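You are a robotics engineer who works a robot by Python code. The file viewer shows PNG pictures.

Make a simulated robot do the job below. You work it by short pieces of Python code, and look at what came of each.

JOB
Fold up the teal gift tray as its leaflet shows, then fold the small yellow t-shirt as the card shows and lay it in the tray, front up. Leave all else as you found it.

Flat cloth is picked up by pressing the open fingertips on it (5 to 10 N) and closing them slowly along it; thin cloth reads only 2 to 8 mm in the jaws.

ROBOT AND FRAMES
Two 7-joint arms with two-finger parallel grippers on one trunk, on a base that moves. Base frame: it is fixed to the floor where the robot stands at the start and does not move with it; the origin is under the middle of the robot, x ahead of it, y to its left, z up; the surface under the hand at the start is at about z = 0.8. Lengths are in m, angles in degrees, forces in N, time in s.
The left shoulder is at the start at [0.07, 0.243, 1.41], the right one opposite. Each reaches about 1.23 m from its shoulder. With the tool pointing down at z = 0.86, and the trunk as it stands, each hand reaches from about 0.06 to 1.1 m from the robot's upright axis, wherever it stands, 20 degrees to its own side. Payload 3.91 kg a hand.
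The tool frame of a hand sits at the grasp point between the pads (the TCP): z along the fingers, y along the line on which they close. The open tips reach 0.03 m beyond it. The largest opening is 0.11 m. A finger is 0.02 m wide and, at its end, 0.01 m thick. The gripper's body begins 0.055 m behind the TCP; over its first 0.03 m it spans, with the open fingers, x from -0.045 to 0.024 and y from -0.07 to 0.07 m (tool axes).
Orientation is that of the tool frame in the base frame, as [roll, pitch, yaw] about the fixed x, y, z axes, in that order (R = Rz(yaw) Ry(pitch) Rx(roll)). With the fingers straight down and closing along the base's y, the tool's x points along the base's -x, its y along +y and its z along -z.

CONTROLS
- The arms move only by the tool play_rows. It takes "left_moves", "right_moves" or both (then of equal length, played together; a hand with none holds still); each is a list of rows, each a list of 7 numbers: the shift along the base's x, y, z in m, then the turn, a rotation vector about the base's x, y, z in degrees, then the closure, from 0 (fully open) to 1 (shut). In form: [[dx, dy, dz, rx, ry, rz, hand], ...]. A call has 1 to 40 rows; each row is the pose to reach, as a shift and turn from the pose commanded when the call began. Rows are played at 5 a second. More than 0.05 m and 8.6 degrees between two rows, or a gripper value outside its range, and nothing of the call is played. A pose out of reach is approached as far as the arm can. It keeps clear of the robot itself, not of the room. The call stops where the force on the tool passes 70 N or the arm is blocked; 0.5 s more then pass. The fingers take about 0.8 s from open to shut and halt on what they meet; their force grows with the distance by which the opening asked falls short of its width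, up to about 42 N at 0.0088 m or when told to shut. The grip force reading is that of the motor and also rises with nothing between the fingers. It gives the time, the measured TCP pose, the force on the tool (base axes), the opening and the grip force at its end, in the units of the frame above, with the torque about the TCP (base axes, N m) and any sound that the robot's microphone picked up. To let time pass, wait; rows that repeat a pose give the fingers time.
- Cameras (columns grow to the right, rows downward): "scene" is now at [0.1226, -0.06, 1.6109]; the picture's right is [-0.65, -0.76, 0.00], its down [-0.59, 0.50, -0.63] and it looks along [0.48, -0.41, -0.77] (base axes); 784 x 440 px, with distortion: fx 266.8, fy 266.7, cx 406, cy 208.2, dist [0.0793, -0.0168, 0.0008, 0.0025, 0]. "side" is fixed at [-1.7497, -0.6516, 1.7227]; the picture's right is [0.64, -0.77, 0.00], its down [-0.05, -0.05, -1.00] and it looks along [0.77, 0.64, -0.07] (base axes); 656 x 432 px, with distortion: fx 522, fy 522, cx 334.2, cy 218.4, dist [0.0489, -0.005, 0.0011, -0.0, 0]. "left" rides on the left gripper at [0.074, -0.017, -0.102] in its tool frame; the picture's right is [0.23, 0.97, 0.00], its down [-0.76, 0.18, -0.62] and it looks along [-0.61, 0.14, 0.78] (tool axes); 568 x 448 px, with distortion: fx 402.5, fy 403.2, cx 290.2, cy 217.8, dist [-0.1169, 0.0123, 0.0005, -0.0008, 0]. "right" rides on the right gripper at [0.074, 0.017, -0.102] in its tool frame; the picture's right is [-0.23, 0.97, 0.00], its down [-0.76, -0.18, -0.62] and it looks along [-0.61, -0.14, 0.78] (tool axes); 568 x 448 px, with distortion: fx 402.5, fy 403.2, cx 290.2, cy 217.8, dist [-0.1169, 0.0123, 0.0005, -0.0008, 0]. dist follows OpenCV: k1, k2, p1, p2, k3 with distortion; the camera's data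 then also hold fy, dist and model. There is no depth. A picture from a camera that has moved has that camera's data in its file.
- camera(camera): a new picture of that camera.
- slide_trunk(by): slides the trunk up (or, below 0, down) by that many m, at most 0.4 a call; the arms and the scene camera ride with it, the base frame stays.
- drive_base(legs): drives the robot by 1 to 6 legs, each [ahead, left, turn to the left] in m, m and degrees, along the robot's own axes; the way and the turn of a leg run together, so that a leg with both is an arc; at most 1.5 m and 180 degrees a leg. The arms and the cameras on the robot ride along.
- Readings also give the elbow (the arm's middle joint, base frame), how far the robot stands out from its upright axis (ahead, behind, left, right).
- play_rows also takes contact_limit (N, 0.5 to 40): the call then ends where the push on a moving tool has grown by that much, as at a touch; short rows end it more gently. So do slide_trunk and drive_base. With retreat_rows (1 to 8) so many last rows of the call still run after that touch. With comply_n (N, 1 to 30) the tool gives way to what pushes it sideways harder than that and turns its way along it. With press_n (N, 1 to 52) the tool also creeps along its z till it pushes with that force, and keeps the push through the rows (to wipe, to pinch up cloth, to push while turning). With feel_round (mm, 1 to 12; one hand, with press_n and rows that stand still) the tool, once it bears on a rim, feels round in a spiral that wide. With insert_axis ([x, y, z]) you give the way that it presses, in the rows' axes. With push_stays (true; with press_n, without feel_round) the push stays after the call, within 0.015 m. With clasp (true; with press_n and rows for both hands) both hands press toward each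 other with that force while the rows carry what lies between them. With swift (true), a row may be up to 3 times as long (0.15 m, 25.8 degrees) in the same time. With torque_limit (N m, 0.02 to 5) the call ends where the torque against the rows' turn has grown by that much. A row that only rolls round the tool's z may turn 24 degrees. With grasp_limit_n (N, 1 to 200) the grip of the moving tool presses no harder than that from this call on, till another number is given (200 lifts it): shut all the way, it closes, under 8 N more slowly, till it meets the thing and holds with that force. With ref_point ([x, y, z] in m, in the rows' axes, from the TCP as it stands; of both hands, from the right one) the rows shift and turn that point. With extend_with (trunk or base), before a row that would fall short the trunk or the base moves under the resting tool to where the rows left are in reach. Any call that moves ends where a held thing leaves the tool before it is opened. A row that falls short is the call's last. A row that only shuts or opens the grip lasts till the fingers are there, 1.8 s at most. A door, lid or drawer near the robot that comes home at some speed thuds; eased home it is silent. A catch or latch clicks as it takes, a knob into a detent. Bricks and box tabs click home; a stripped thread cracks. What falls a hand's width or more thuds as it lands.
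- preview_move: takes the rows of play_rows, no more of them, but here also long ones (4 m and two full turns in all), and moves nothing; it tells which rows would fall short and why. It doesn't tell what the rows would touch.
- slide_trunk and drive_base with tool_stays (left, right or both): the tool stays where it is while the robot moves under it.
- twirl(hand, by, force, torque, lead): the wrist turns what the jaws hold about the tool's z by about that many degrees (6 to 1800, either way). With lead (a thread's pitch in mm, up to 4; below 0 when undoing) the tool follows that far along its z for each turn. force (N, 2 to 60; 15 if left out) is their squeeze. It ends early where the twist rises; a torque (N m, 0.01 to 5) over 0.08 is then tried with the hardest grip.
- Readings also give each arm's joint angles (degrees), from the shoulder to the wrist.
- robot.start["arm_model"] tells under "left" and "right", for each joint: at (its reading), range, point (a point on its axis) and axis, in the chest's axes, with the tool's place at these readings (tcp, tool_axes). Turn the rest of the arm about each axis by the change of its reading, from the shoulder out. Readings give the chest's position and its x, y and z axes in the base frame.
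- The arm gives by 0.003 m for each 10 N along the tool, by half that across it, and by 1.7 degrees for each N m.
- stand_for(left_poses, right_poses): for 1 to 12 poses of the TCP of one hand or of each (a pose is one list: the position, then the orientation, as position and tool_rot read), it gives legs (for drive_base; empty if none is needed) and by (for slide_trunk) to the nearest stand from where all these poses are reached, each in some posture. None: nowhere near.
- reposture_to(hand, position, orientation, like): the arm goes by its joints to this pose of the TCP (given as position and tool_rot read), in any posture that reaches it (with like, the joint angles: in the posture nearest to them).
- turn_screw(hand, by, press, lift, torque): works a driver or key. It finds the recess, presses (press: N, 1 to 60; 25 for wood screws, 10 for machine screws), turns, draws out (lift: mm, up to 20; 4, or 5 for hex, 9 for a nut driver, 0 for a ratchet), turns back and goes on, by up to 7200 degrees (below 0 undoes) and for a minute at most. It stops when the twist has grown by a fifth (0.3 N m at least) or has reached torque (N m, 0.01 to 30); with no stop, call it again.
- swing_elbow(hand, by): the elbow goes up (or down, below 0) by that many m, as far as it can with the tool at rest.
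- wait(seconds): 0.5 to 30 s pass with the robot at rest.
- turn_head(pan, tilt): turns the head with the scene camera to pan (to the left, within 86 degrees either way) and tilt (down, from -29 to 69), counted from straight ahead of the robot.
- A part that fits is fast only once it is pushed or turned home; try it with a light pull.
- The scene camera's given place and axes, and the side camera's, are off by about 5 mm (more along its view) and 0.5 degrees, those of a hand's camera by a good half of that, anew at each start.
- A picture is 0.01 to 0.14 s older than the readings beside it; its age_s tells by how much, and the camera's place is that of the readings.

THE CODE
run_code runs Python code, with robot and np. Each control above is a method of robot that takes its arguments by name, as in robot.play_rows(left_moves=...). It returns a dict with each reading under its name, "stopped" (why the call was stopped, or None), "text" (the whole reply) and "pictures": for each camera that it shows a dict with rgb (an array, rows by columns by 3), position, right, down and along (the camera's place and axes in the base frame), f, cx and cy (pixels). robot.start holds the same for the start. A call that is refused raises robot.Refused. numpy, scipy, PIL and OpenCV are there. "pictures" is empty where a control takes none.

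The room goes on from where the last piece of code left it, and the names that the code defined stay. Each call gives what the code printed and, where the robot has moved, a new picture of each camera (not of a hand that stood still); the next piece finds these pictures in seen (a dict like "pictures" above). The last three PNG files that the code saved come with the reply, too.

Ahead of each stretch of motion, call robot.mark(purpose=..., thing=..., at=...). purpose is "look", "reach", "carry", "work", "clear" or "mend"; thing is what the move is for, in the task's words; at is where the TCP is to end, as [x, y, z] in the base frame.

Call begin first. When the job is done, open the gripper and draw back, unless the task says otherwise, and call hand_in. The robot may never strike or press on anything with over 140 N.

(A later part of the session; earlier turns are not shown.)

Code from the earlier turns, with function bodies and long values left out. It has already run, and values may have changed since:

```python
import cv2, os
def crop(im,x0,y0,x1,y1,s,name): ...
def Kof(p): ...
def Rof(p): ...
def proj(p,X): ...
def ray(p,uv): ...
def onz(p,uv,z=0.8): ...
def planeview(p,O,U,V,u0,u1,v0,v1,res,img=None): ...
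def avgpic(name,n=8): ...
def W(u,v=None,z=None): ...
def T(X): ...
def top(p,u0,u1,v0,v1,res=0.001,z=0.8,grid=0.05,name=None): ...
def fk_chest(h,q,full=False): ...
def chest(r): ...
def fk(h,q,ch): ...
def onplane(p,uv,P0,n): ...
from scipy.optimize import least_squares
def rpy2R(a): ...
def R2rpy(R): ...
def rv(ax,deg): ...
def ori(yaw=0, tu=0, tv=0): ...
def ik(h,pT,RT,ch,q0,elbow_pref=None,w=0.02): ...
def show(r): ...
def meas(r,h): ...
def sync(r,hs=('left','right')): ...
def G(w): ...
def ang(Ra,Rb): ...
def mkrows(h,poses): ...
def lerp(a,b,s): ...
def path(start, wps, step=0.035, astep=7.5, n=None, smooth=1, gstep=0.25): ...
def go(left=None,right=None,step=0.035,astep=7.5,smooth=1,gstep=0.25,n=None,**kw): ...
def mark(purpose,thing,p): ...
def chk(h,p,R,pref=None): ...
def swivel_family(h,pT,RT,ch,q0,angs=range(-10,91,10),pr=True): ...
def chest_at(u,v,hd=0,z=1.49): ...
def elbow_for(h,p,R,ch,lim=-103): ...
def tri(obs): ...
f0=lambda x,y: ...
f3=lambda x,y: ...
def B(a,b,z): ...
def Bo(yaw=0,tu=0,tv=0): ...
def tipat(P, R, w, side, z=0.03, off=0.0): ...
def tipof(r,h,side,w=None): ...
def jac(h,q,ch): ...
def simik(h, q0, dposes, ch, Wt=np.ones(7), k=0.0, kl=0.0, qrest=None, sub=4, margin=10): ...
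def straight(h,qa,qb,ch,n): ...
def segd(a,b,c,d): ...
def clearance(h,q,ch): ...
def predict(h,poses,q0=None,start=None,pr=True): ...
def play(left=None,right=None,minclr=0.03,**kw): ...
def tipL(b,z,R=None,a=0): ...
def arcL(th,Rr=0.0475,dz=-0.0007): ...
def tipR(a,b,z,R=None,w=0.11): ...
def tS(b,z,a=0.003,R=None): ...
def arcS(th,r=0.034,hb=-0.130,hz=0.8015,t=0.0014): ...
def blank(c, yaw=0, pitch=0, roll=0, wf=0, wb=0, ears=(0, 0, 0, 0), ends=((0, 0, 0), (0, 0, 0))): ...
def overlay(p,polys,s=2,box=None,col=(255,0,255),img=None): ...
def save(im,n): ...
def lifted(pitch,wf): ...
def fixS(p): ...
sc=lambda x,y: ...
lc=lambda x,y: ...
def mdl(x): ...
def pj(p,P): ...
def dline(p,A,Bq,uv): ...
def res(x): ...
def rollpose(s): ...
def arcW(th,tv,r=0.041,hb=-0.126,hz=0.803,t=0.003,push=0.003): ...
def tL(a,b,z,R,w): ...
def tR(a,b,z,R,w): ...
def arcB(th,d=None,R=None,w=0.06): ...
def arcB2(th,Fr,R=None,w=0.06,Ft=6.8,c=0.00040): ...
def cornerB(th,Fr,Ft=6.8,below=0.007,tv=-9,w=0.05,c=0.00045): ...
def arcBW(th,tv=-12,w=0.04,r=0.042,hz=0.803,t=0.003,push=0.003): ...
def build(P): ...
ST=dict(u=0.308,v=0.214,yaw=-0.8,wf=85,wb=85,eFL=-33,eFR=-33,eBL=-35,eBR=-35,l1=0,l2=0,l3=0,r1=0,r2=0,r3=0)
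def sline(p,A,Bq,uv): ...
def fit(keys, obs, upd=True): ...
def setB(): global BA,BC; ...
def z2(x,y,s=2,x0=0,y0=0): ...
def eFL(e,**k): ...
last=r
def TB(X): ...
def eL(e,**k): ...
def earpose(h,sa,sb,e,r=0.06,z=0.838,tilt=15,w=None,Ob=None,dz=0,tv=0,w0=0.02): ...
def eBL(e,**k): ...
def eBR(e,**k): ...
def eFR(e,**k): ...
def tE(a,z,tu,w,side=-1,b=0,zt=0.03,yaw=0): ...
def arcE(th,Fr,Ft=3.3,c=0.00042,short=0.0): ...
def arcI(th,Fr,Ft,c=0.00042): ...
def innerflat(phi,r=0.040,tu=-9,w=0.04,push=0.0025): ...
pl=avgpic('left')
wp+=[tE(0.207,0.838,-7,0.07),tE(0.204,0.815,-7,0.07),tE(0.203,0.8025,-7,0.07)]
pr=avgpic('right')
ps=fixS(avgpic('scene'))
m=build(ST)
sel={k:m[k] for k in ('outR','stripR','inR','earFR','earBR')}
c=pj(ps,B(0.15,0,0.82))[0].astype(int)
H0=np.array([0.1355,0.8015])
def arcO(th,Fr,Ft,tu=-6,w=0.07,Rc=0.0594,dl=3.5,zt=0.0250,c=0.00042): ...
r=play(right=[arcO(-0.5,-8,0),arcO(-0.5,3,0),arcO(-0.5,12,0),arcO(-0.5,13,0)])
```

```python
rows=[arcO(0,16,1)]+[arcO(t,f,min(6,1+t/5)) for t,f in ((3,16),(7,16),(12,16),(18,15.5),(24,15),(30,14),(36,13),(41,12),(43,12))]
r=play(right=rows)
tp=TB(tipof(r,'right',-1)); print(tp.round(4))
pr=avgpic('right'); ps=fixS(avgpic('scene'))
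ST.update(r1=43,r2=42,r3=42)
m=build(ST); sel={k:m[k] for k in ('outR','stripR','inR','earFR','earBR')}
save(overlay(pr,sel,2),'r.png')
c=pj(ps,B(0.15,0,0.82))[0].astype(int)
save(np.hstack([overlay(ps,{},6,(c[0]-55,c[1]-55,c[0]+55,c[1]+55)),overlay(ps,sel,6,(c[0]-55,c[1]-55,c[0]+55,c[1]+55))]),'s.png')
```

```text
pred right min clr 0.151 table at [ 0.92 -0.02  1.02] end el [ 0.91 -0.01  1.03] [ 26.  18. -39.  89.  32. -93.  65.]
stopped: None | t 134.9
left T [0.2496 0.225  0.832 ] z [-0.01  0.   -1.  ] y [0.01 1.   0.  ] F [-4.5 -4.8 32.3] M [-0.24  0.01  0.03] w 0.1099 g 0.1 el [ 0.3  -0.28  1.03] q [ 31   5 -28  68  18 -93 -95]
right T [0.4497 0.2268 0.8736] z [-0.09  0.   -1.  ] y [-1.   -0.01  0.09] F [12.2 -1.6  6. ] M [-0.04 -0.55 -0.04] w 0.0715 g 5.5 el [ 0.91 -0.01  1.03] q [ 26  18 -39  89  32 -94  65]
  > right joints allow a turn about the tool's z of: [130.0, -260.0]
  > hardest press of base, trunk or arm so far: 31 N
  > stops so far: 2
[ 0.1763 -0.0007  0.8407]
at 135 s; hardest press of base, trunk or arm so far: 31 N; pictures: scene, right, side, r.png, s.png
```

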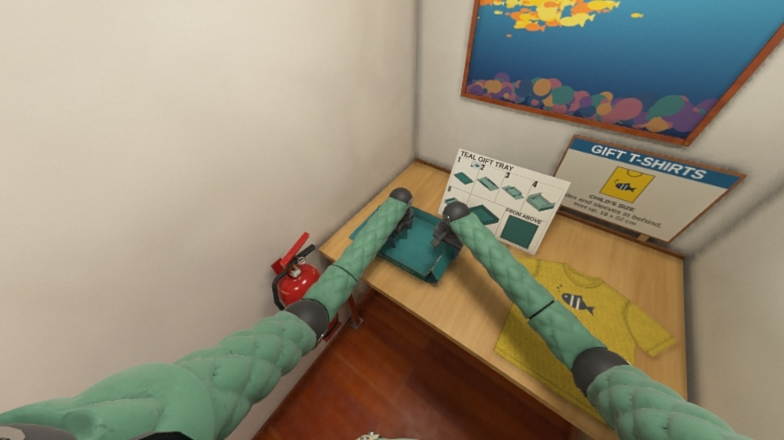

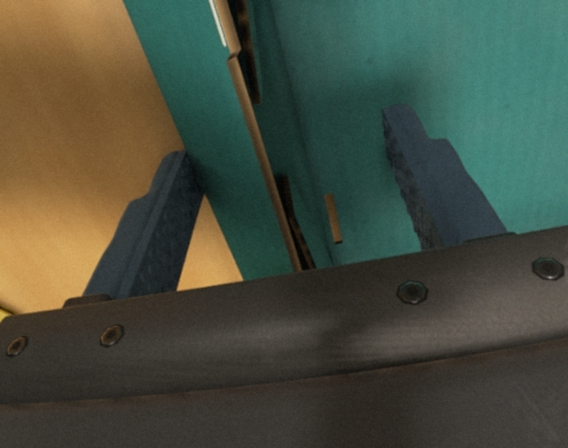

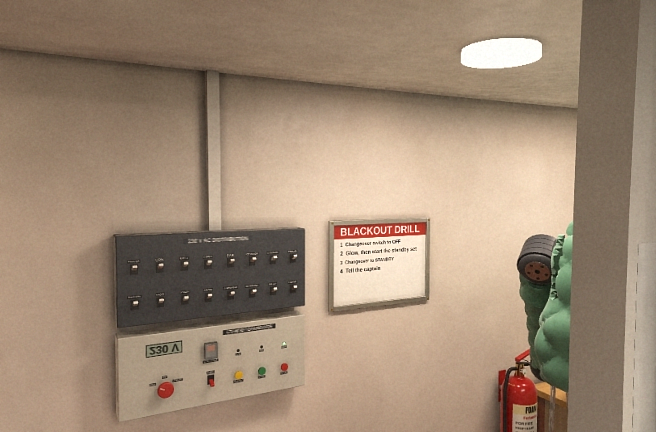

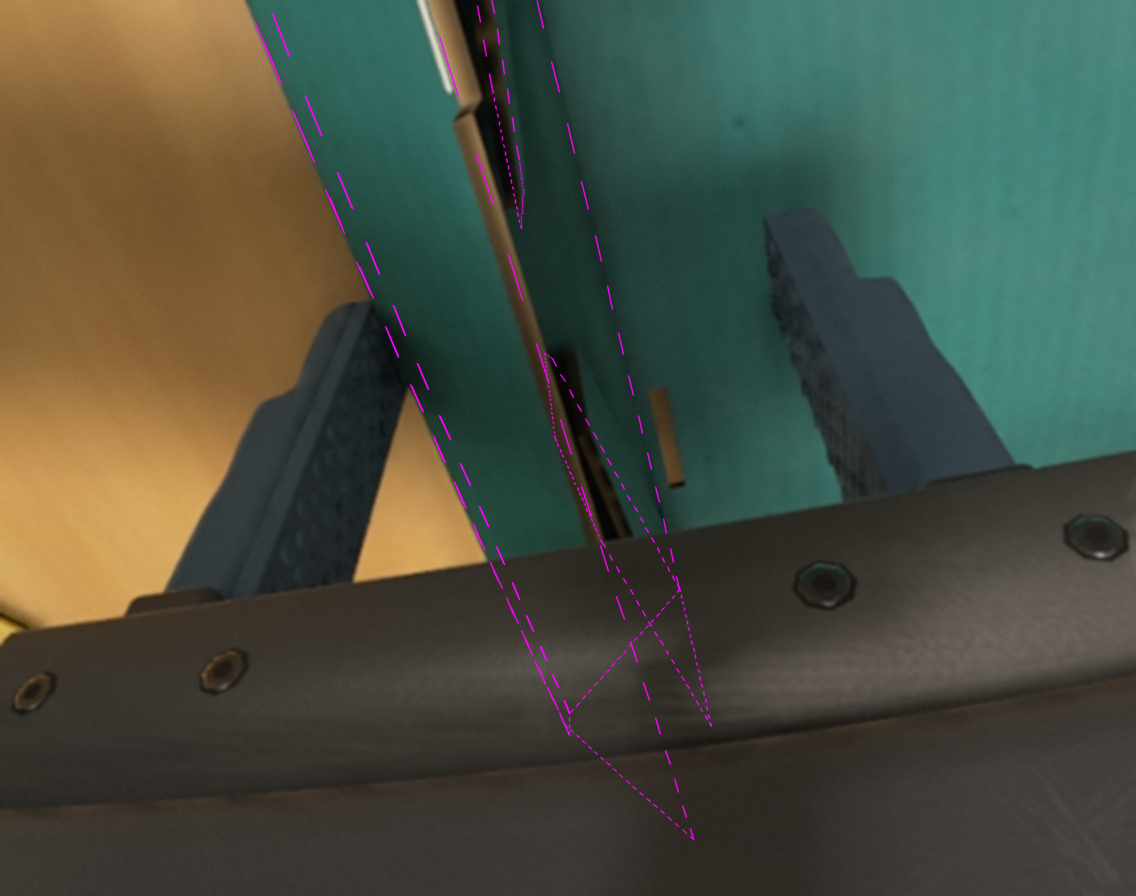

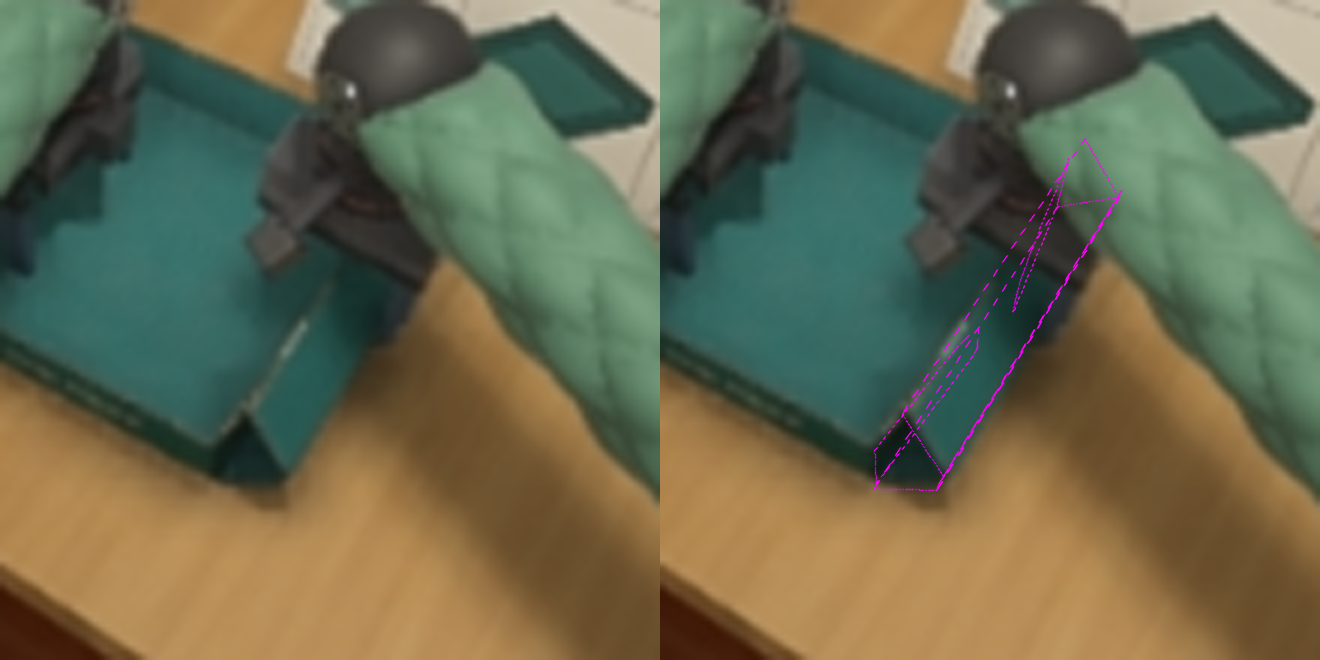

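```python
def arcW(th,Ft,Fr=0,tu=None,w=0.07,r=0.040,c=0.00042):
    # pad behind the outer wall: on its top corner up to 55 deg, with the tip edge after that
    x=np.radians(th); er=np.array([np.cos(x),np.sin(x)]); et=np.array([-np.sin(x),np.cos(x)])
    if tu is None: tu=float(np.interp(th,[21,55],[-25,-35]))
    if th<90+tu: P=H0+0.053*er-0.0015*et; zt=0.03-(0.053-r)
    else: P=H0+r*er-0.0015*et; zt=0.03
    P=P+c*(-Fr*er+Ft*et)
    return tE(P[0],P[1],tu,w,zt=zt)
rows=[arcO(38,4,3),arcO(28,-3,0,tu=-9),arcO(18,-10,0,tu=-14),tE(0.192,0.809,-20,0.07),tE(0.184,0.8068,-25,0.07)]
rows+=[arcW(t,f,fr) for t,f,fr in ((24,1,2),(32,3,4),(42,5,4),(52,6,3),(62,8,2),(72,8,1),(80,8,0),(84,8,0))]
for q in rows: print(TB(q[0]+q[1]@[0,-0.035,0.03]).round(4),TB(q[0]+q[1]@[0,0.035,0.03]).round(4))
mark('work','teal gift tray: raise right end wall',rows[-1][0])
r=play(right=rows)
tp=TB(tipof(r,'right',-1)); print(tp.round(4),np.degrees(np.arctan2(tp[2]-H0[1],tp[0]-H0[0])))
def look(keys=('outR','stripR','inR','earFR','earBR'),h='right',ctr=(0.13,0,0.82)):
    global pr,ps,pl
    p=avgpic(h); ps=fixS(avgpic('scene'))
    if h=='right': pr=p
    else: pl=p
    m=build(ST); sel={k:m[k] for k in keys}
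    save(overlay(p,sel,2),'r.png')
    c=pj(ps,B(*ctr))[0].astype(int); bx=(c[0]-55,c[1]-55,c[0]+55,c[1]+55)
    save(np.hstack([overlay(ps,{},6,bx),overlay(ps,sel,6,bx)]),'s.png')
ST.update(r1=84); look()
```

```text
[ 0.1774 -0.      0.8357] [ 0.1078 -0.      0.843 ]
[ 0.1864 -0.      0.8283] [ 0.1173 -0.      0.8392]
[ 0.1935 -0.      0.82  ] [ 0.1255 -0.      0.8369]
[ 0.192 -0.     0.809] [0.1262 0.     0.8329]
[0.184  0.     0.8068] [0.1206 0.     0.8364]
[ 0.1779 -0.      0.81  ] [ 0.1149 -0.      0.8406]
[0.173 0.    0.817] [0.1113 0.     0.8502]
[ 0.1665 -0.      0.8252] [ 0.1066 -0.      0.8614]
[0.1593 0.     0.8321] [ 0.1013 -0.      0.8714]
[0.1522 0.     0.8369] [ 0.0949 -0.      0.8771]
[ 0.146  -0.      0.8397] [ 0.0886 -0.      0.8799]
[0.1406 0.     0.8412] [ 0.0833 -0.      0.8814]
[0.1378 0.     0.8415] [ 0.0805 -0.      0.8816]
  pred right min clr 0.132 table at [ 0.97 -0.06  1.  ] end el [ 0.95 -0.06  1.  ] [ 18.  19. -30.  94.  44. -71.  56.]
stopped: None | t 138.0
left T [0.2496 0.2251 0.832 ] z [-0.01  0.   -1.  ] y [0.01 1.   0.  ] F [-4.8 -4.6 31.6] M [-0.27  0.02  0.02] w 0.1099 g 0.2 el [ 0.3  -0.28  1.03] q [ 31   5 -28  68  18 -93 -95]
right T [0.4356 0.2268 0.8871] z [-0.56 -0.   -0.83] y [-0.83 -0.01  0.56] F [ 4.4 -0.6  0.8] M [ 0.14 -0.29 -0.03] w 0.0706 g 1.7 el [ 0.96 -0.06  1.  ] q [ 18  19 -29  94  44 -70  55]
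  > right joints allow a turn about the tool's z of: [120.0, -360.0]
  > hardest press of base, trunk or arm so far: 31 N
  > stops so far: 2
[ 0.1413 -0.0004  0.8424] 81.95214337187477
at 138 s; hardest press of base, trunk or arm so far: 31 N; pictures: scene, right, side, r.png, s.png
```

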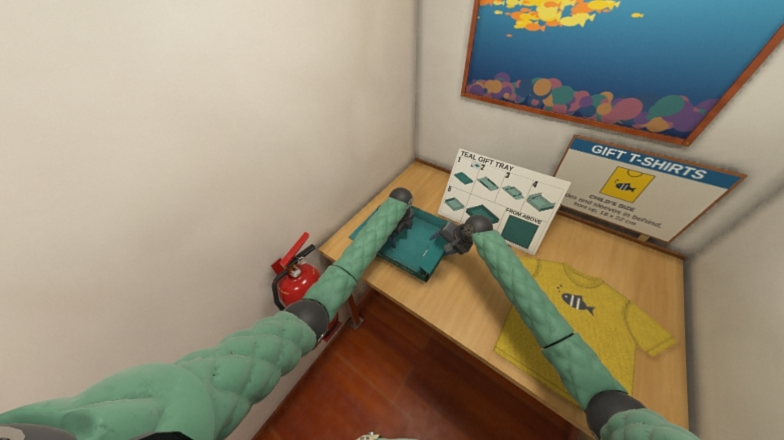

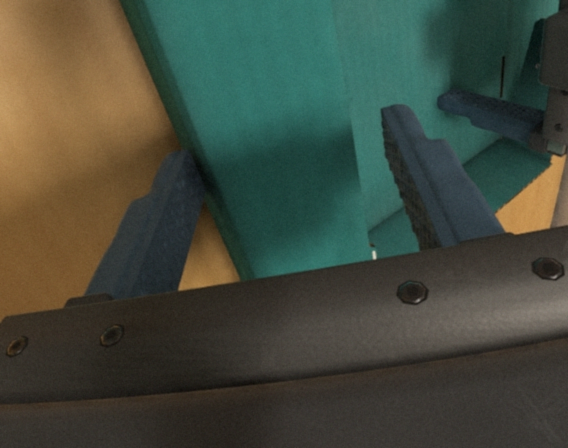

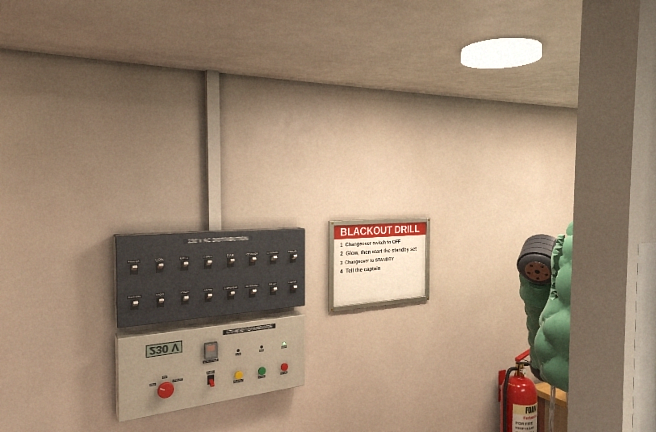

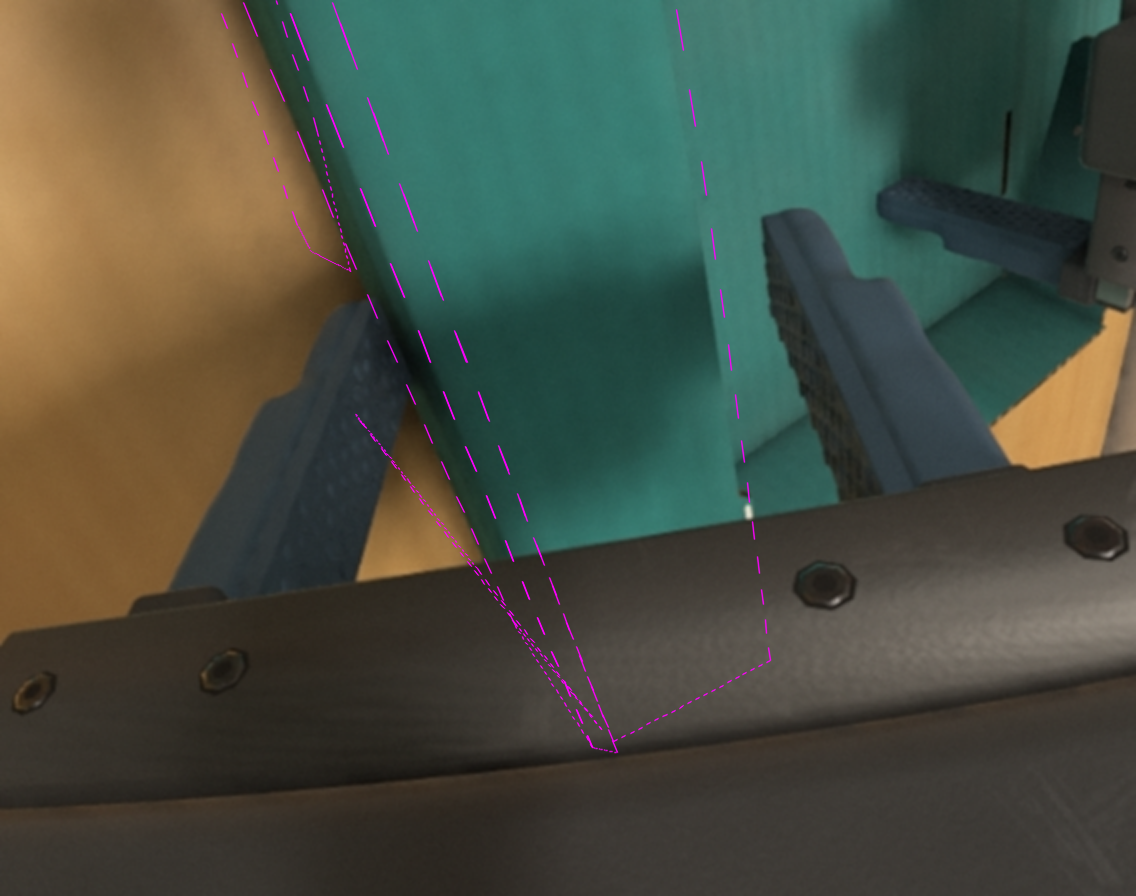

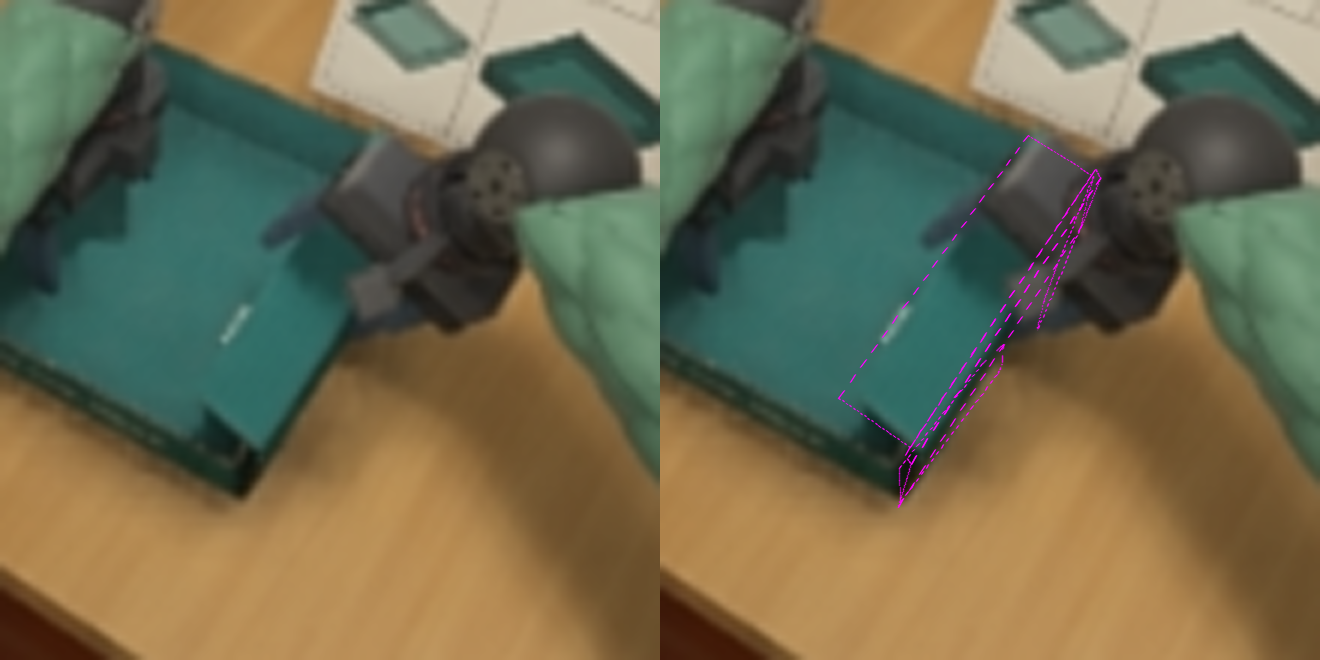

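```python
def rollpose(psi,aO=0.1358,zO=None,r=0.040,th=89.0,b=0.0,push=0.0):
    H1=H0+0.053*np.array([np.cos(np.radians(th)),np.sin(np.radians(th))]); s=np.radians((th+psi)/2)
    H2=H1+0.0065*np.array([np.cos(s),np.sin(s)]); x=np.radians(psi)
    er=np.array([np.cos(x),np.sin(x)]); et=np.array([-np.sin(x),np.cos(x)])
    P=H2+r*er+(push-0.0015)*et
    if zO is None: zO=min(0.8415,P[1])
    d=P-[aO,zO]; w=np.linalg.norm(d); tu=-np.degrees(np.arctan2(d[1],-d[0]))
    return tE(aO,zO,tu,w,b=b)
rows=[tE(0.1362,0.8415,-32,0.063),tE(0.1358,0.8415,-28.5,0.056)]+[rollpose(p) for p in (176,184,192,200,209,219,229,238,244)]
for q in rows:
    w=0.11*(1-q[2]); print(TB(q[0]+q[1]@[0,-w/2,0.03]).round(4),TB(q[0]+q[1]@[0,w/2,0.03]).round(4),round(w,4))
mark('work','teal gift tray: roll right inner wall over',rows[-1][0])
r=play(right=rows+[rows[-1]],grasp_limit_n=20)
print(TB(tipof(r,'right',-1)).round(4),TB(tipof(r,'right',1)).round(4))
ST.update(r1=89,r2=77,r3=77); look()
```

```text
[0.1362 0.     0.8415] [0.0828 0.     0.8749] 0.063
[ 0.1358 -0.      0.8415] [0.0866 0.     0.8682] 0.056
[ 0.1358 -0.      0.8415] [0.0922 0.     0.8636] 0.0488
[ 0.1358 -0.      0.8415] [ 0.0917 -0.      0.8577] 0.047
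[ 0.1358 -0.      0.8415] [0.092  0.     0.8518] 0.045
[ 0.1358 -0.      0.8415] [0.093 0.    0.846] 0.043
[ 0.1358 -0.      0.8398] [ 0.0951 -0.      0.8398] 0.0407
[ 0.1358 -0.      0.8333] [0.0986 0.     0.8333] 0.0372
[ 0.1358 -0.      0.8276] [ 0.103  -0.      0.8276] 0.0328
[ 0.1358 -0.      0.8232] [0.1077 0.     0.8232] 0.0281
[ 0.1358 -0.      0.8207] [ 0.1112 -0.      0.8207] 0.0246
  pred right min clr 0.133 table at [ 0.95 -0.06  1.  ] end el [ 0.88 -0.    1.03] [ 28.  16. -42.  83.  29. -96.  65.]
stopped: None | t 140.8
left T [0.2495 0.225  0.832 ] z [-0.  0. -1.] y [ 0.01  1.   -0.  ] F [-0.6 -4.3 33.4] M [-0.2  -0.05  0.06] w 0.1099 g 0.0 el [ 0.3  -0.28  1.03] q [ 31   5 -28  68  18 -93 -95]
right T [0.425  0.2264 0.8551] z [-0.01  0.   -1.  ] y [-1.   -0.01  0.01] F [-13.3   3.1   4.7] M [ 0.15  0.14 -0.06] w 0.0474 g 18.2 el [0.88 0.   1.03] q [ 29  16 -42  84  30 -95  66]
  > right joints allow a turn about the tool's z of: [130.0, -260.0]
  > hardest press of base, trunk or arm so far: 31 N
  > stops so far: 2
[ 0.142  -0.0008  0.8249] [ 0.0946 -0.0008  0.8253]
at 141 s; hardest press of base, trunk or arm so far: 31 N; pictures: scene, right, side, r.png, s.png
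```

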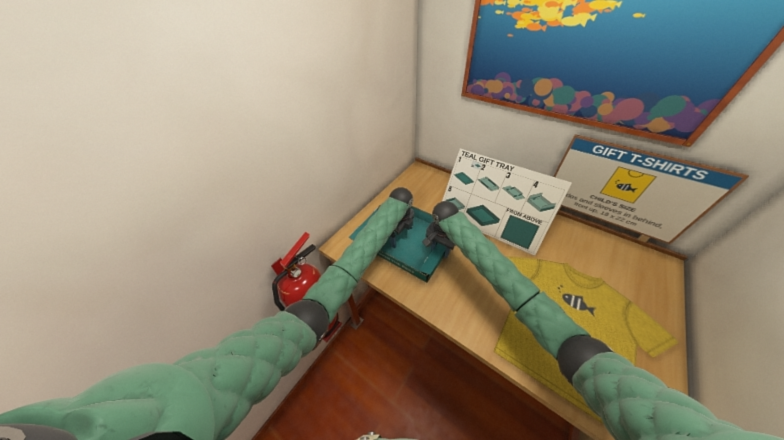

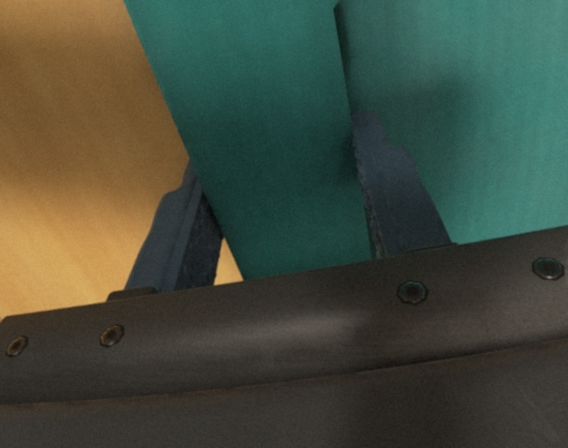

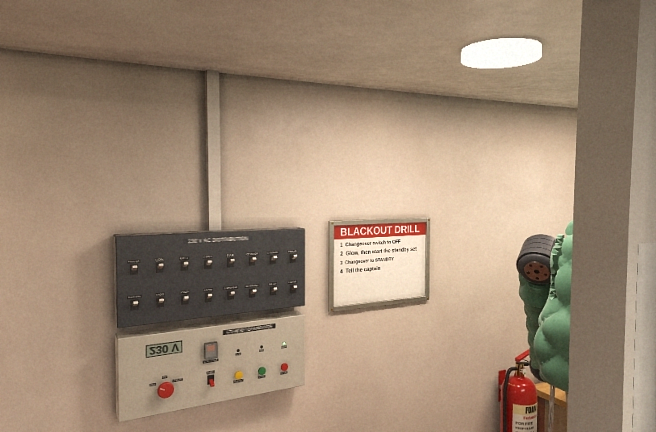

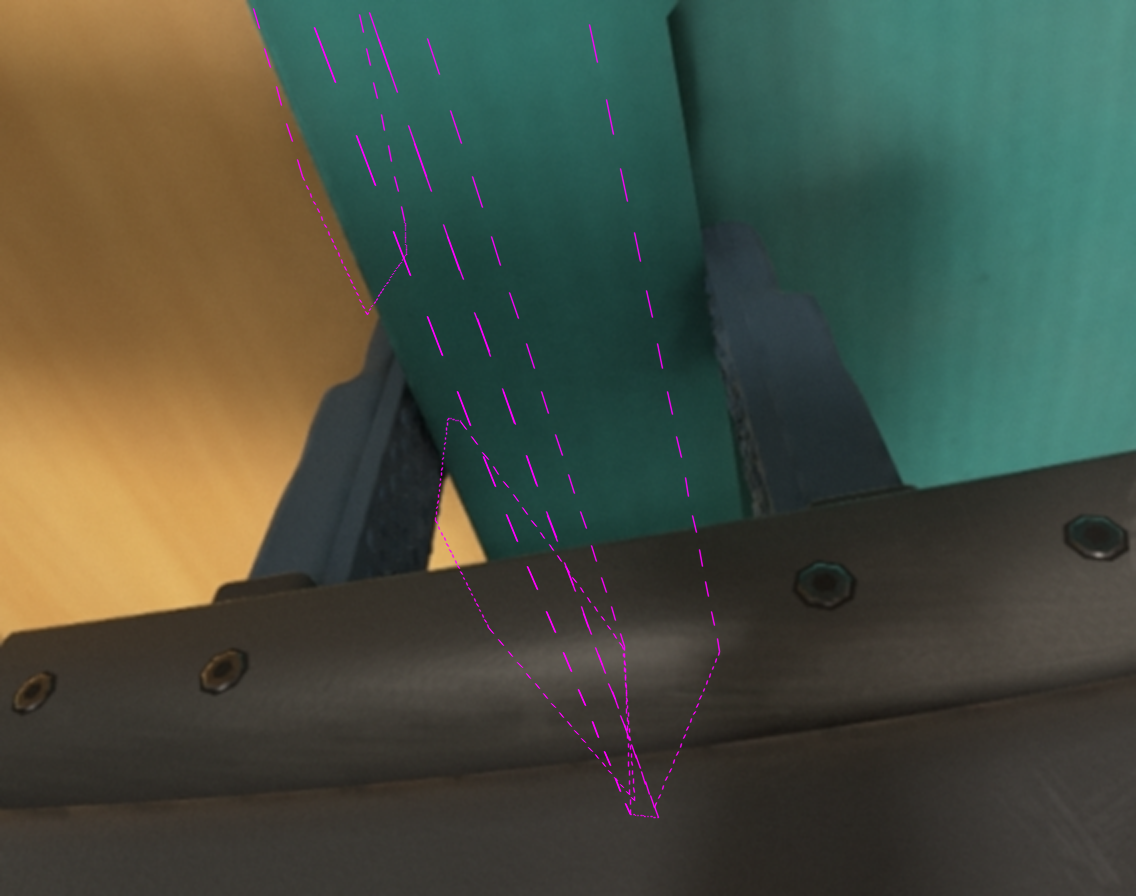

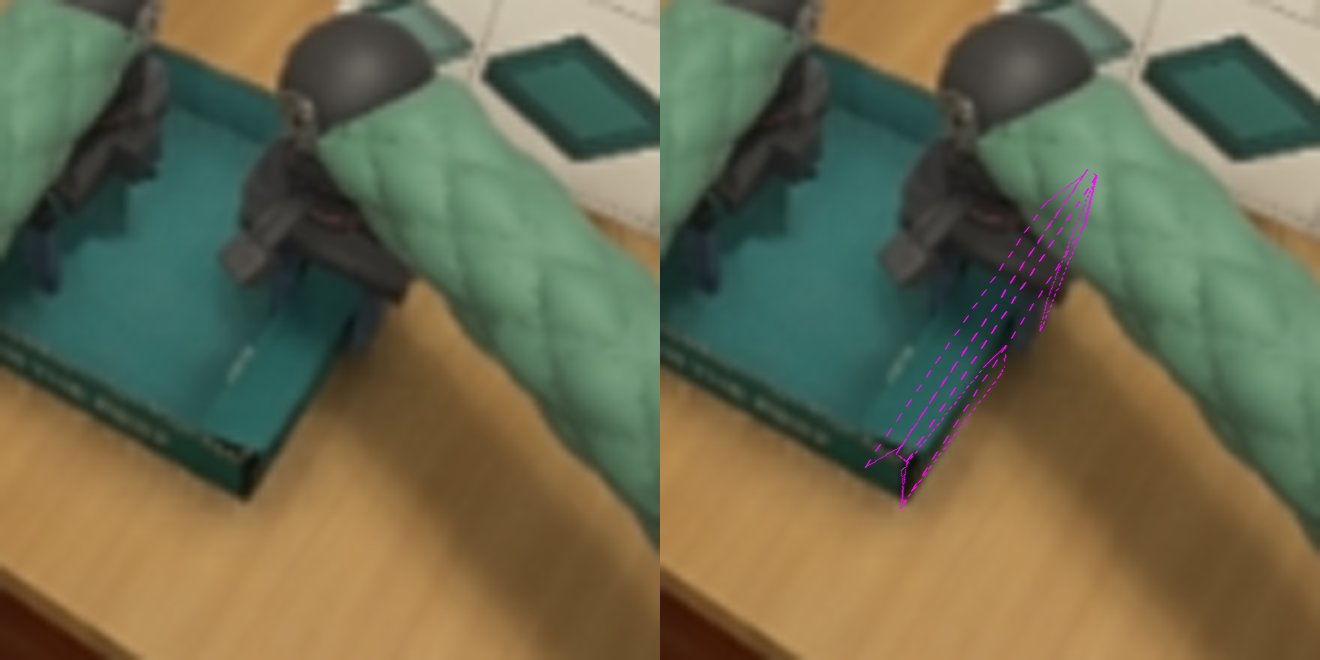

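```python
S0=dict(ST)
def lines2(p,sa,e1,e2,u=None):
    # fit outer-wall angle and inner-wall angle to two picture lines (top corner silhouette, free edge)
    def model(x):
        th,psi=x; H1=H0+0.053*np.array([np.cos(np.radians(th)),np.sin(np.radians(th))]); s=np.radians((th+psi)/2)
        H2=H1+0.0065*np.array([np.cos(s),np.sin(s)]); er=np.array([np.cos(np.radians(psi)),np.sin(np.radians(psi))]); et=np.array([-er[1],er[0]])
        return H1+[0.0015,0],H2+0.05*er-0.0015*et,H2
    def res(x):
        A_,E_,_=model(x)
        return [sline(p,B(sa*P[0],-0.03,P[1]),B(sa*P[0],0.03,P[1]),uv) for P,uvs in ((A_,e1),(E_,e2)) for uv in uvs]
    s=least_squares(res,[85,215],diff_step=1e-3); print(s.x.round(1),np.round(res(s.x),1),np.round(model(s.x),4)); return s.x
x=lines2(pr,1,[(162,87),(224,234)],[(345,65),(370,245)])
crop(pr['rgb'],300,0,460,280,4,'r.png')
c=pj(ps,B(0.12,0,0.82))[0].astype(int)
ps2=fixS(avgpic('scene',24)); g=np.clip((ps2['rgb']/255.)**0.7*300,0,255).astype(np.uint8)
crop(g,c[0]-45,c[1]-45,c[0]+35,c[1]+45,10,'s.png')
```

```text
[ 84.4 214.2] [-0.7  0.9 -1.   1.3] [[0.1422 0.8542]
 [0.0929 0.8307]
 [0.1351 0.8576]]
at 141 s; hardest press of base, trunk or arm so far: 31 N; pictures: r.png, s.png
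```

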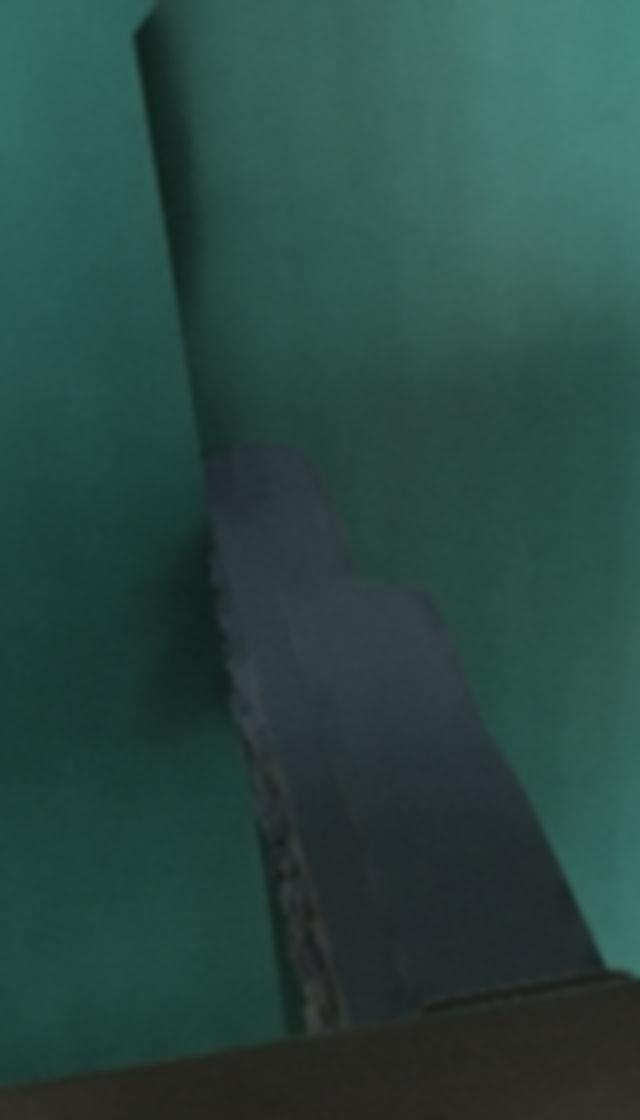

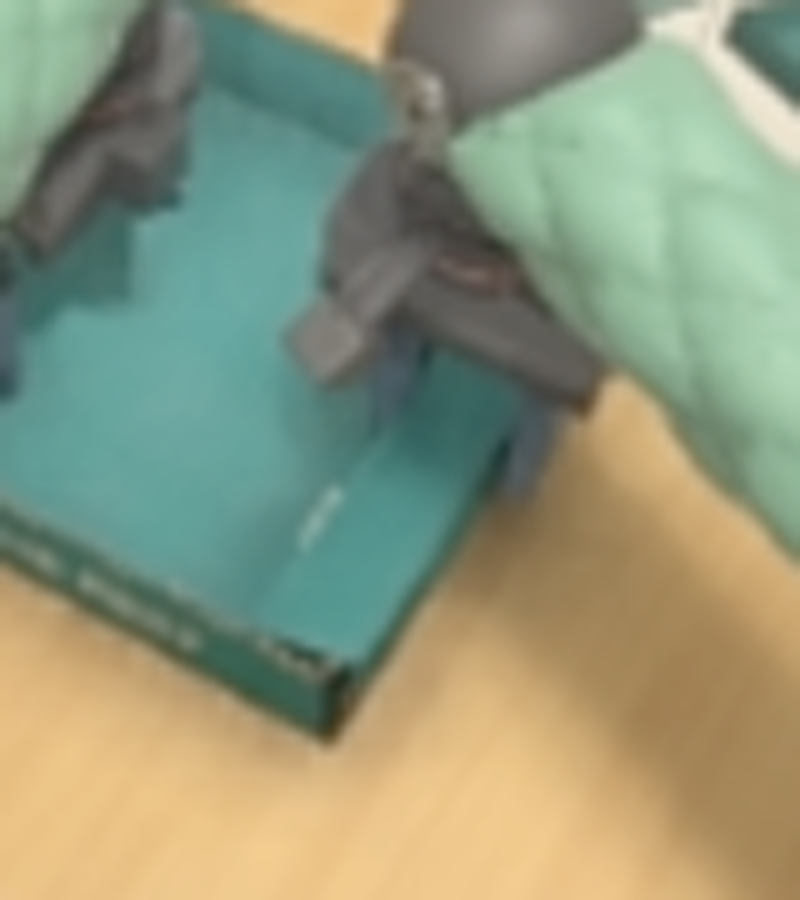

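```python
def pinch(wa,wc,zt,aO=0.137,b=0.0,sa=1,yaw=0):
    return (B(sa*(aO-wa/2),b,zt+0.03),Bo(yaw,0,0),G(wc))
rows=[pinch(0.0474,0.046,0.8225),pinch(0.044,0.0425,0.8175),pinch(0.0398,0.038,0.813),pinch(0.035,0.0335,0.8105),pinch(0.030,0.0285,0.809),pinch(0.0245,0.023,0.809),pinch(0.019,0.0175,0.810)]
mark('work','teal gift tray: roll right inner wall over',rows[-1][0])
r=play(right=rows+[rows[-1]])
print(TB(tipof(r,'right',-1)).round(4),TB(tipof(r,'right',1)).round(4))
ST.update(r1=90,r2=84,r3=84); look()
```

```text
pred right min clr 0.162 table at [ 0.88 -0.    1.03] end el [ 0.88 -0.    1.03] [ 28.  16. -42.  83.  30. -94.  65.]
stopped: None | t 142.9
left T [0.2511 0.2251 0.832 ] z [-0.  0. -1.] y [ 0.02  1.   -0.  ] F [ 0.9 -3.3 32.9] M [-0.21 -0.09 -0.07] w 0.1099 g 0.0 el [ 0.3  -0.28  1.03] q [ 30   5 -28  68  18 -93 -95]
right T [0.4326 0.2249 0.8393] z [-0.  0. -1.] y [-1.   -0.01  0.  ] F [-7.5 -0.1  0. ] M [-0.02  0.07  0.01] w 0.0222 g 12.2 el [ 0.88 -0.    1.03] q [ 28  16 -42  83  29 -94  65]
  > right joints allow a turn about the tool's z of: [130.0, -260.0]
  > hardest press of base, trunk or arm so far: 31 N
  > stops so far: 2
[ 0.1371 -0.0023  0.8093] [ 0.1149 -0.0022  0.8093]
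at 143 s; hardest press of base, trunk or arm so far: 31 N; pictures: scene, right, side, r.png, s.png
```

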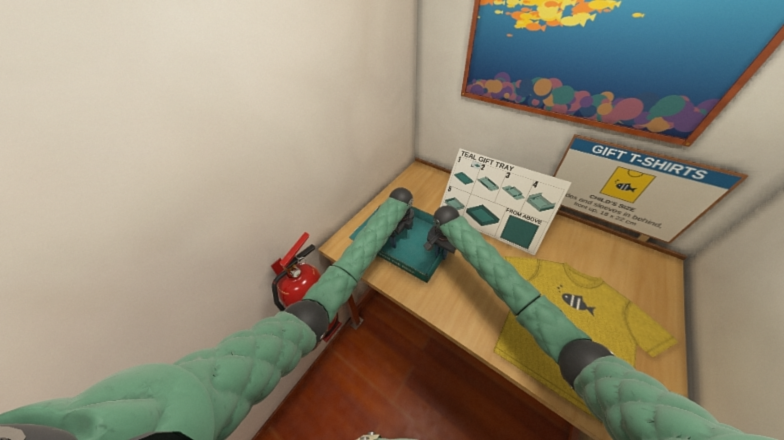

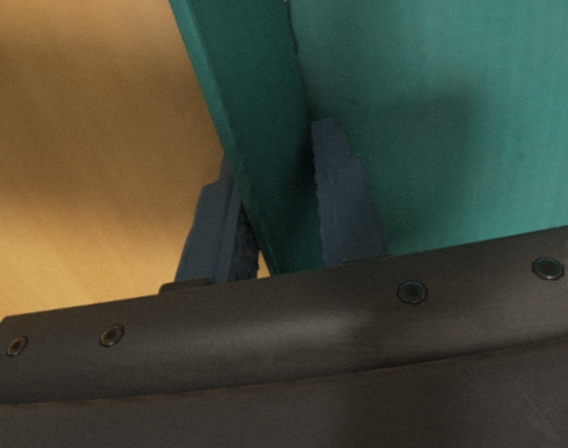

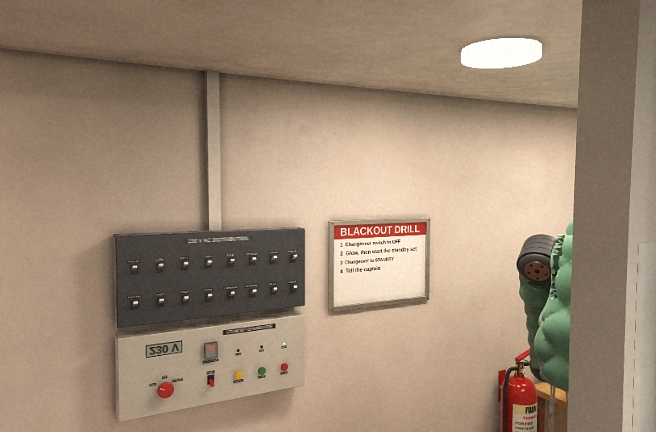

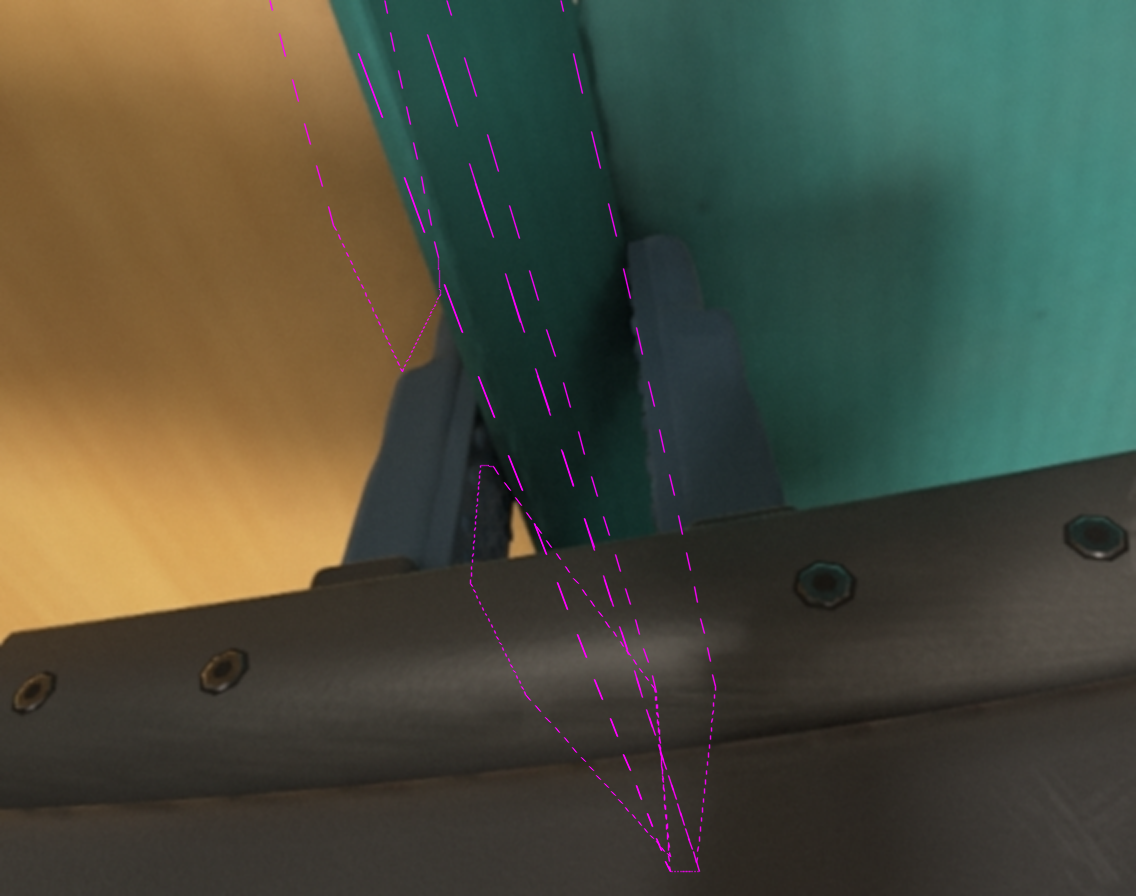

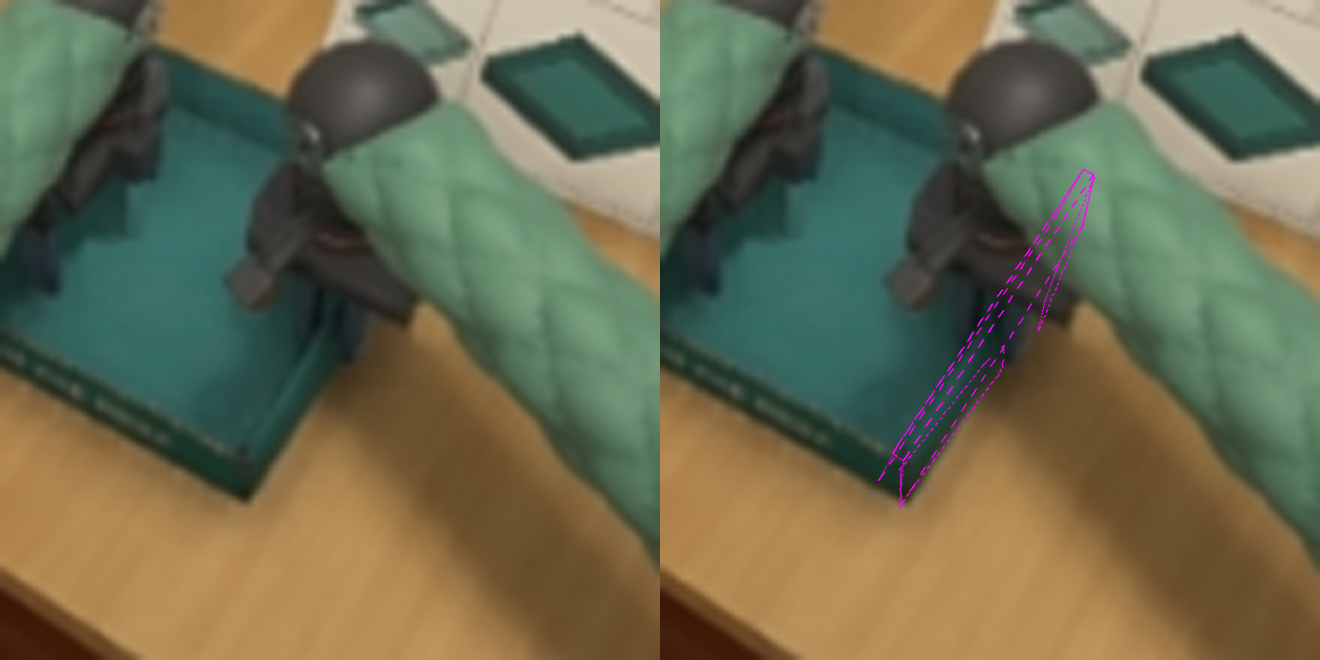

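```python
ST['u']+=0.0012; setB()
rows=[pinch(0.019,0.0135,0.8105,aO=0.1368,b=-0.001),pinch(0.015,0.009,0.8105,aO=0.1368,b=-0.001),pinch(0.012,0.005,0.8105,aO=0.1368,b=-0.001),pinch(0.010,0.0,0.8105,aO=0.1368,b=-0.001)]
mark('work','teal gift tray: press right inner wall home',rows[-1][0])
r=play(right=rows+[rows[-1]]*2,grasp_limit_n=22)
print(TB(tipof(r,'right',-1)).round(4),TB(tipof(r,'right',1)).round(4))
ST.update(r1=90,r2=90,r3=90); look(keys=('stripR','inR'))
```

```text
pred right min clr 0.159 table at [ 0.89 -0.01  1.03] end el [ 0.89 -0.01  1.03] [ 27.  16. -42.  84.  29. -94.  65.]
stopped: None | t 144.8
left T [0.2511 0.2252 0.832 ] z [-0.  0. -1.] y [ 0.02  1.   -0.  ] F [ 0.4 -4.9 33.6] M [-0.23 -0.11 -0.03] w 0.1099 g 0.0 el [ 0.3  -0.28  1.03] q [ 30   5 -28  68  18 -93 -95]
right T [0.438  0.2249 0.8388] z [-0.01  0.   -1.  ] y [-1.   -0.01  0.01] F [-8.5  2.5 -3. ] M [0.01 0.13 0.  ] w 0.0115 g 17.6 el [ 0.89 -0.    1.03] q [ 27  16 -42  84  29 -94  65]
  > right joints allow a turn about the tool's z of: [130.0, -260.0]
  > hardest press of base, trunk or arm so far: 31 N
  > stops so far: 2
[ 0.1357 -0.0023  0.8088] [ 0.1242 -0.0023  0.8089]
at 145 s; hardest press of base, trunk or arm so far: 31 N; pictures: scene, right, side, r.png, s.png
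```

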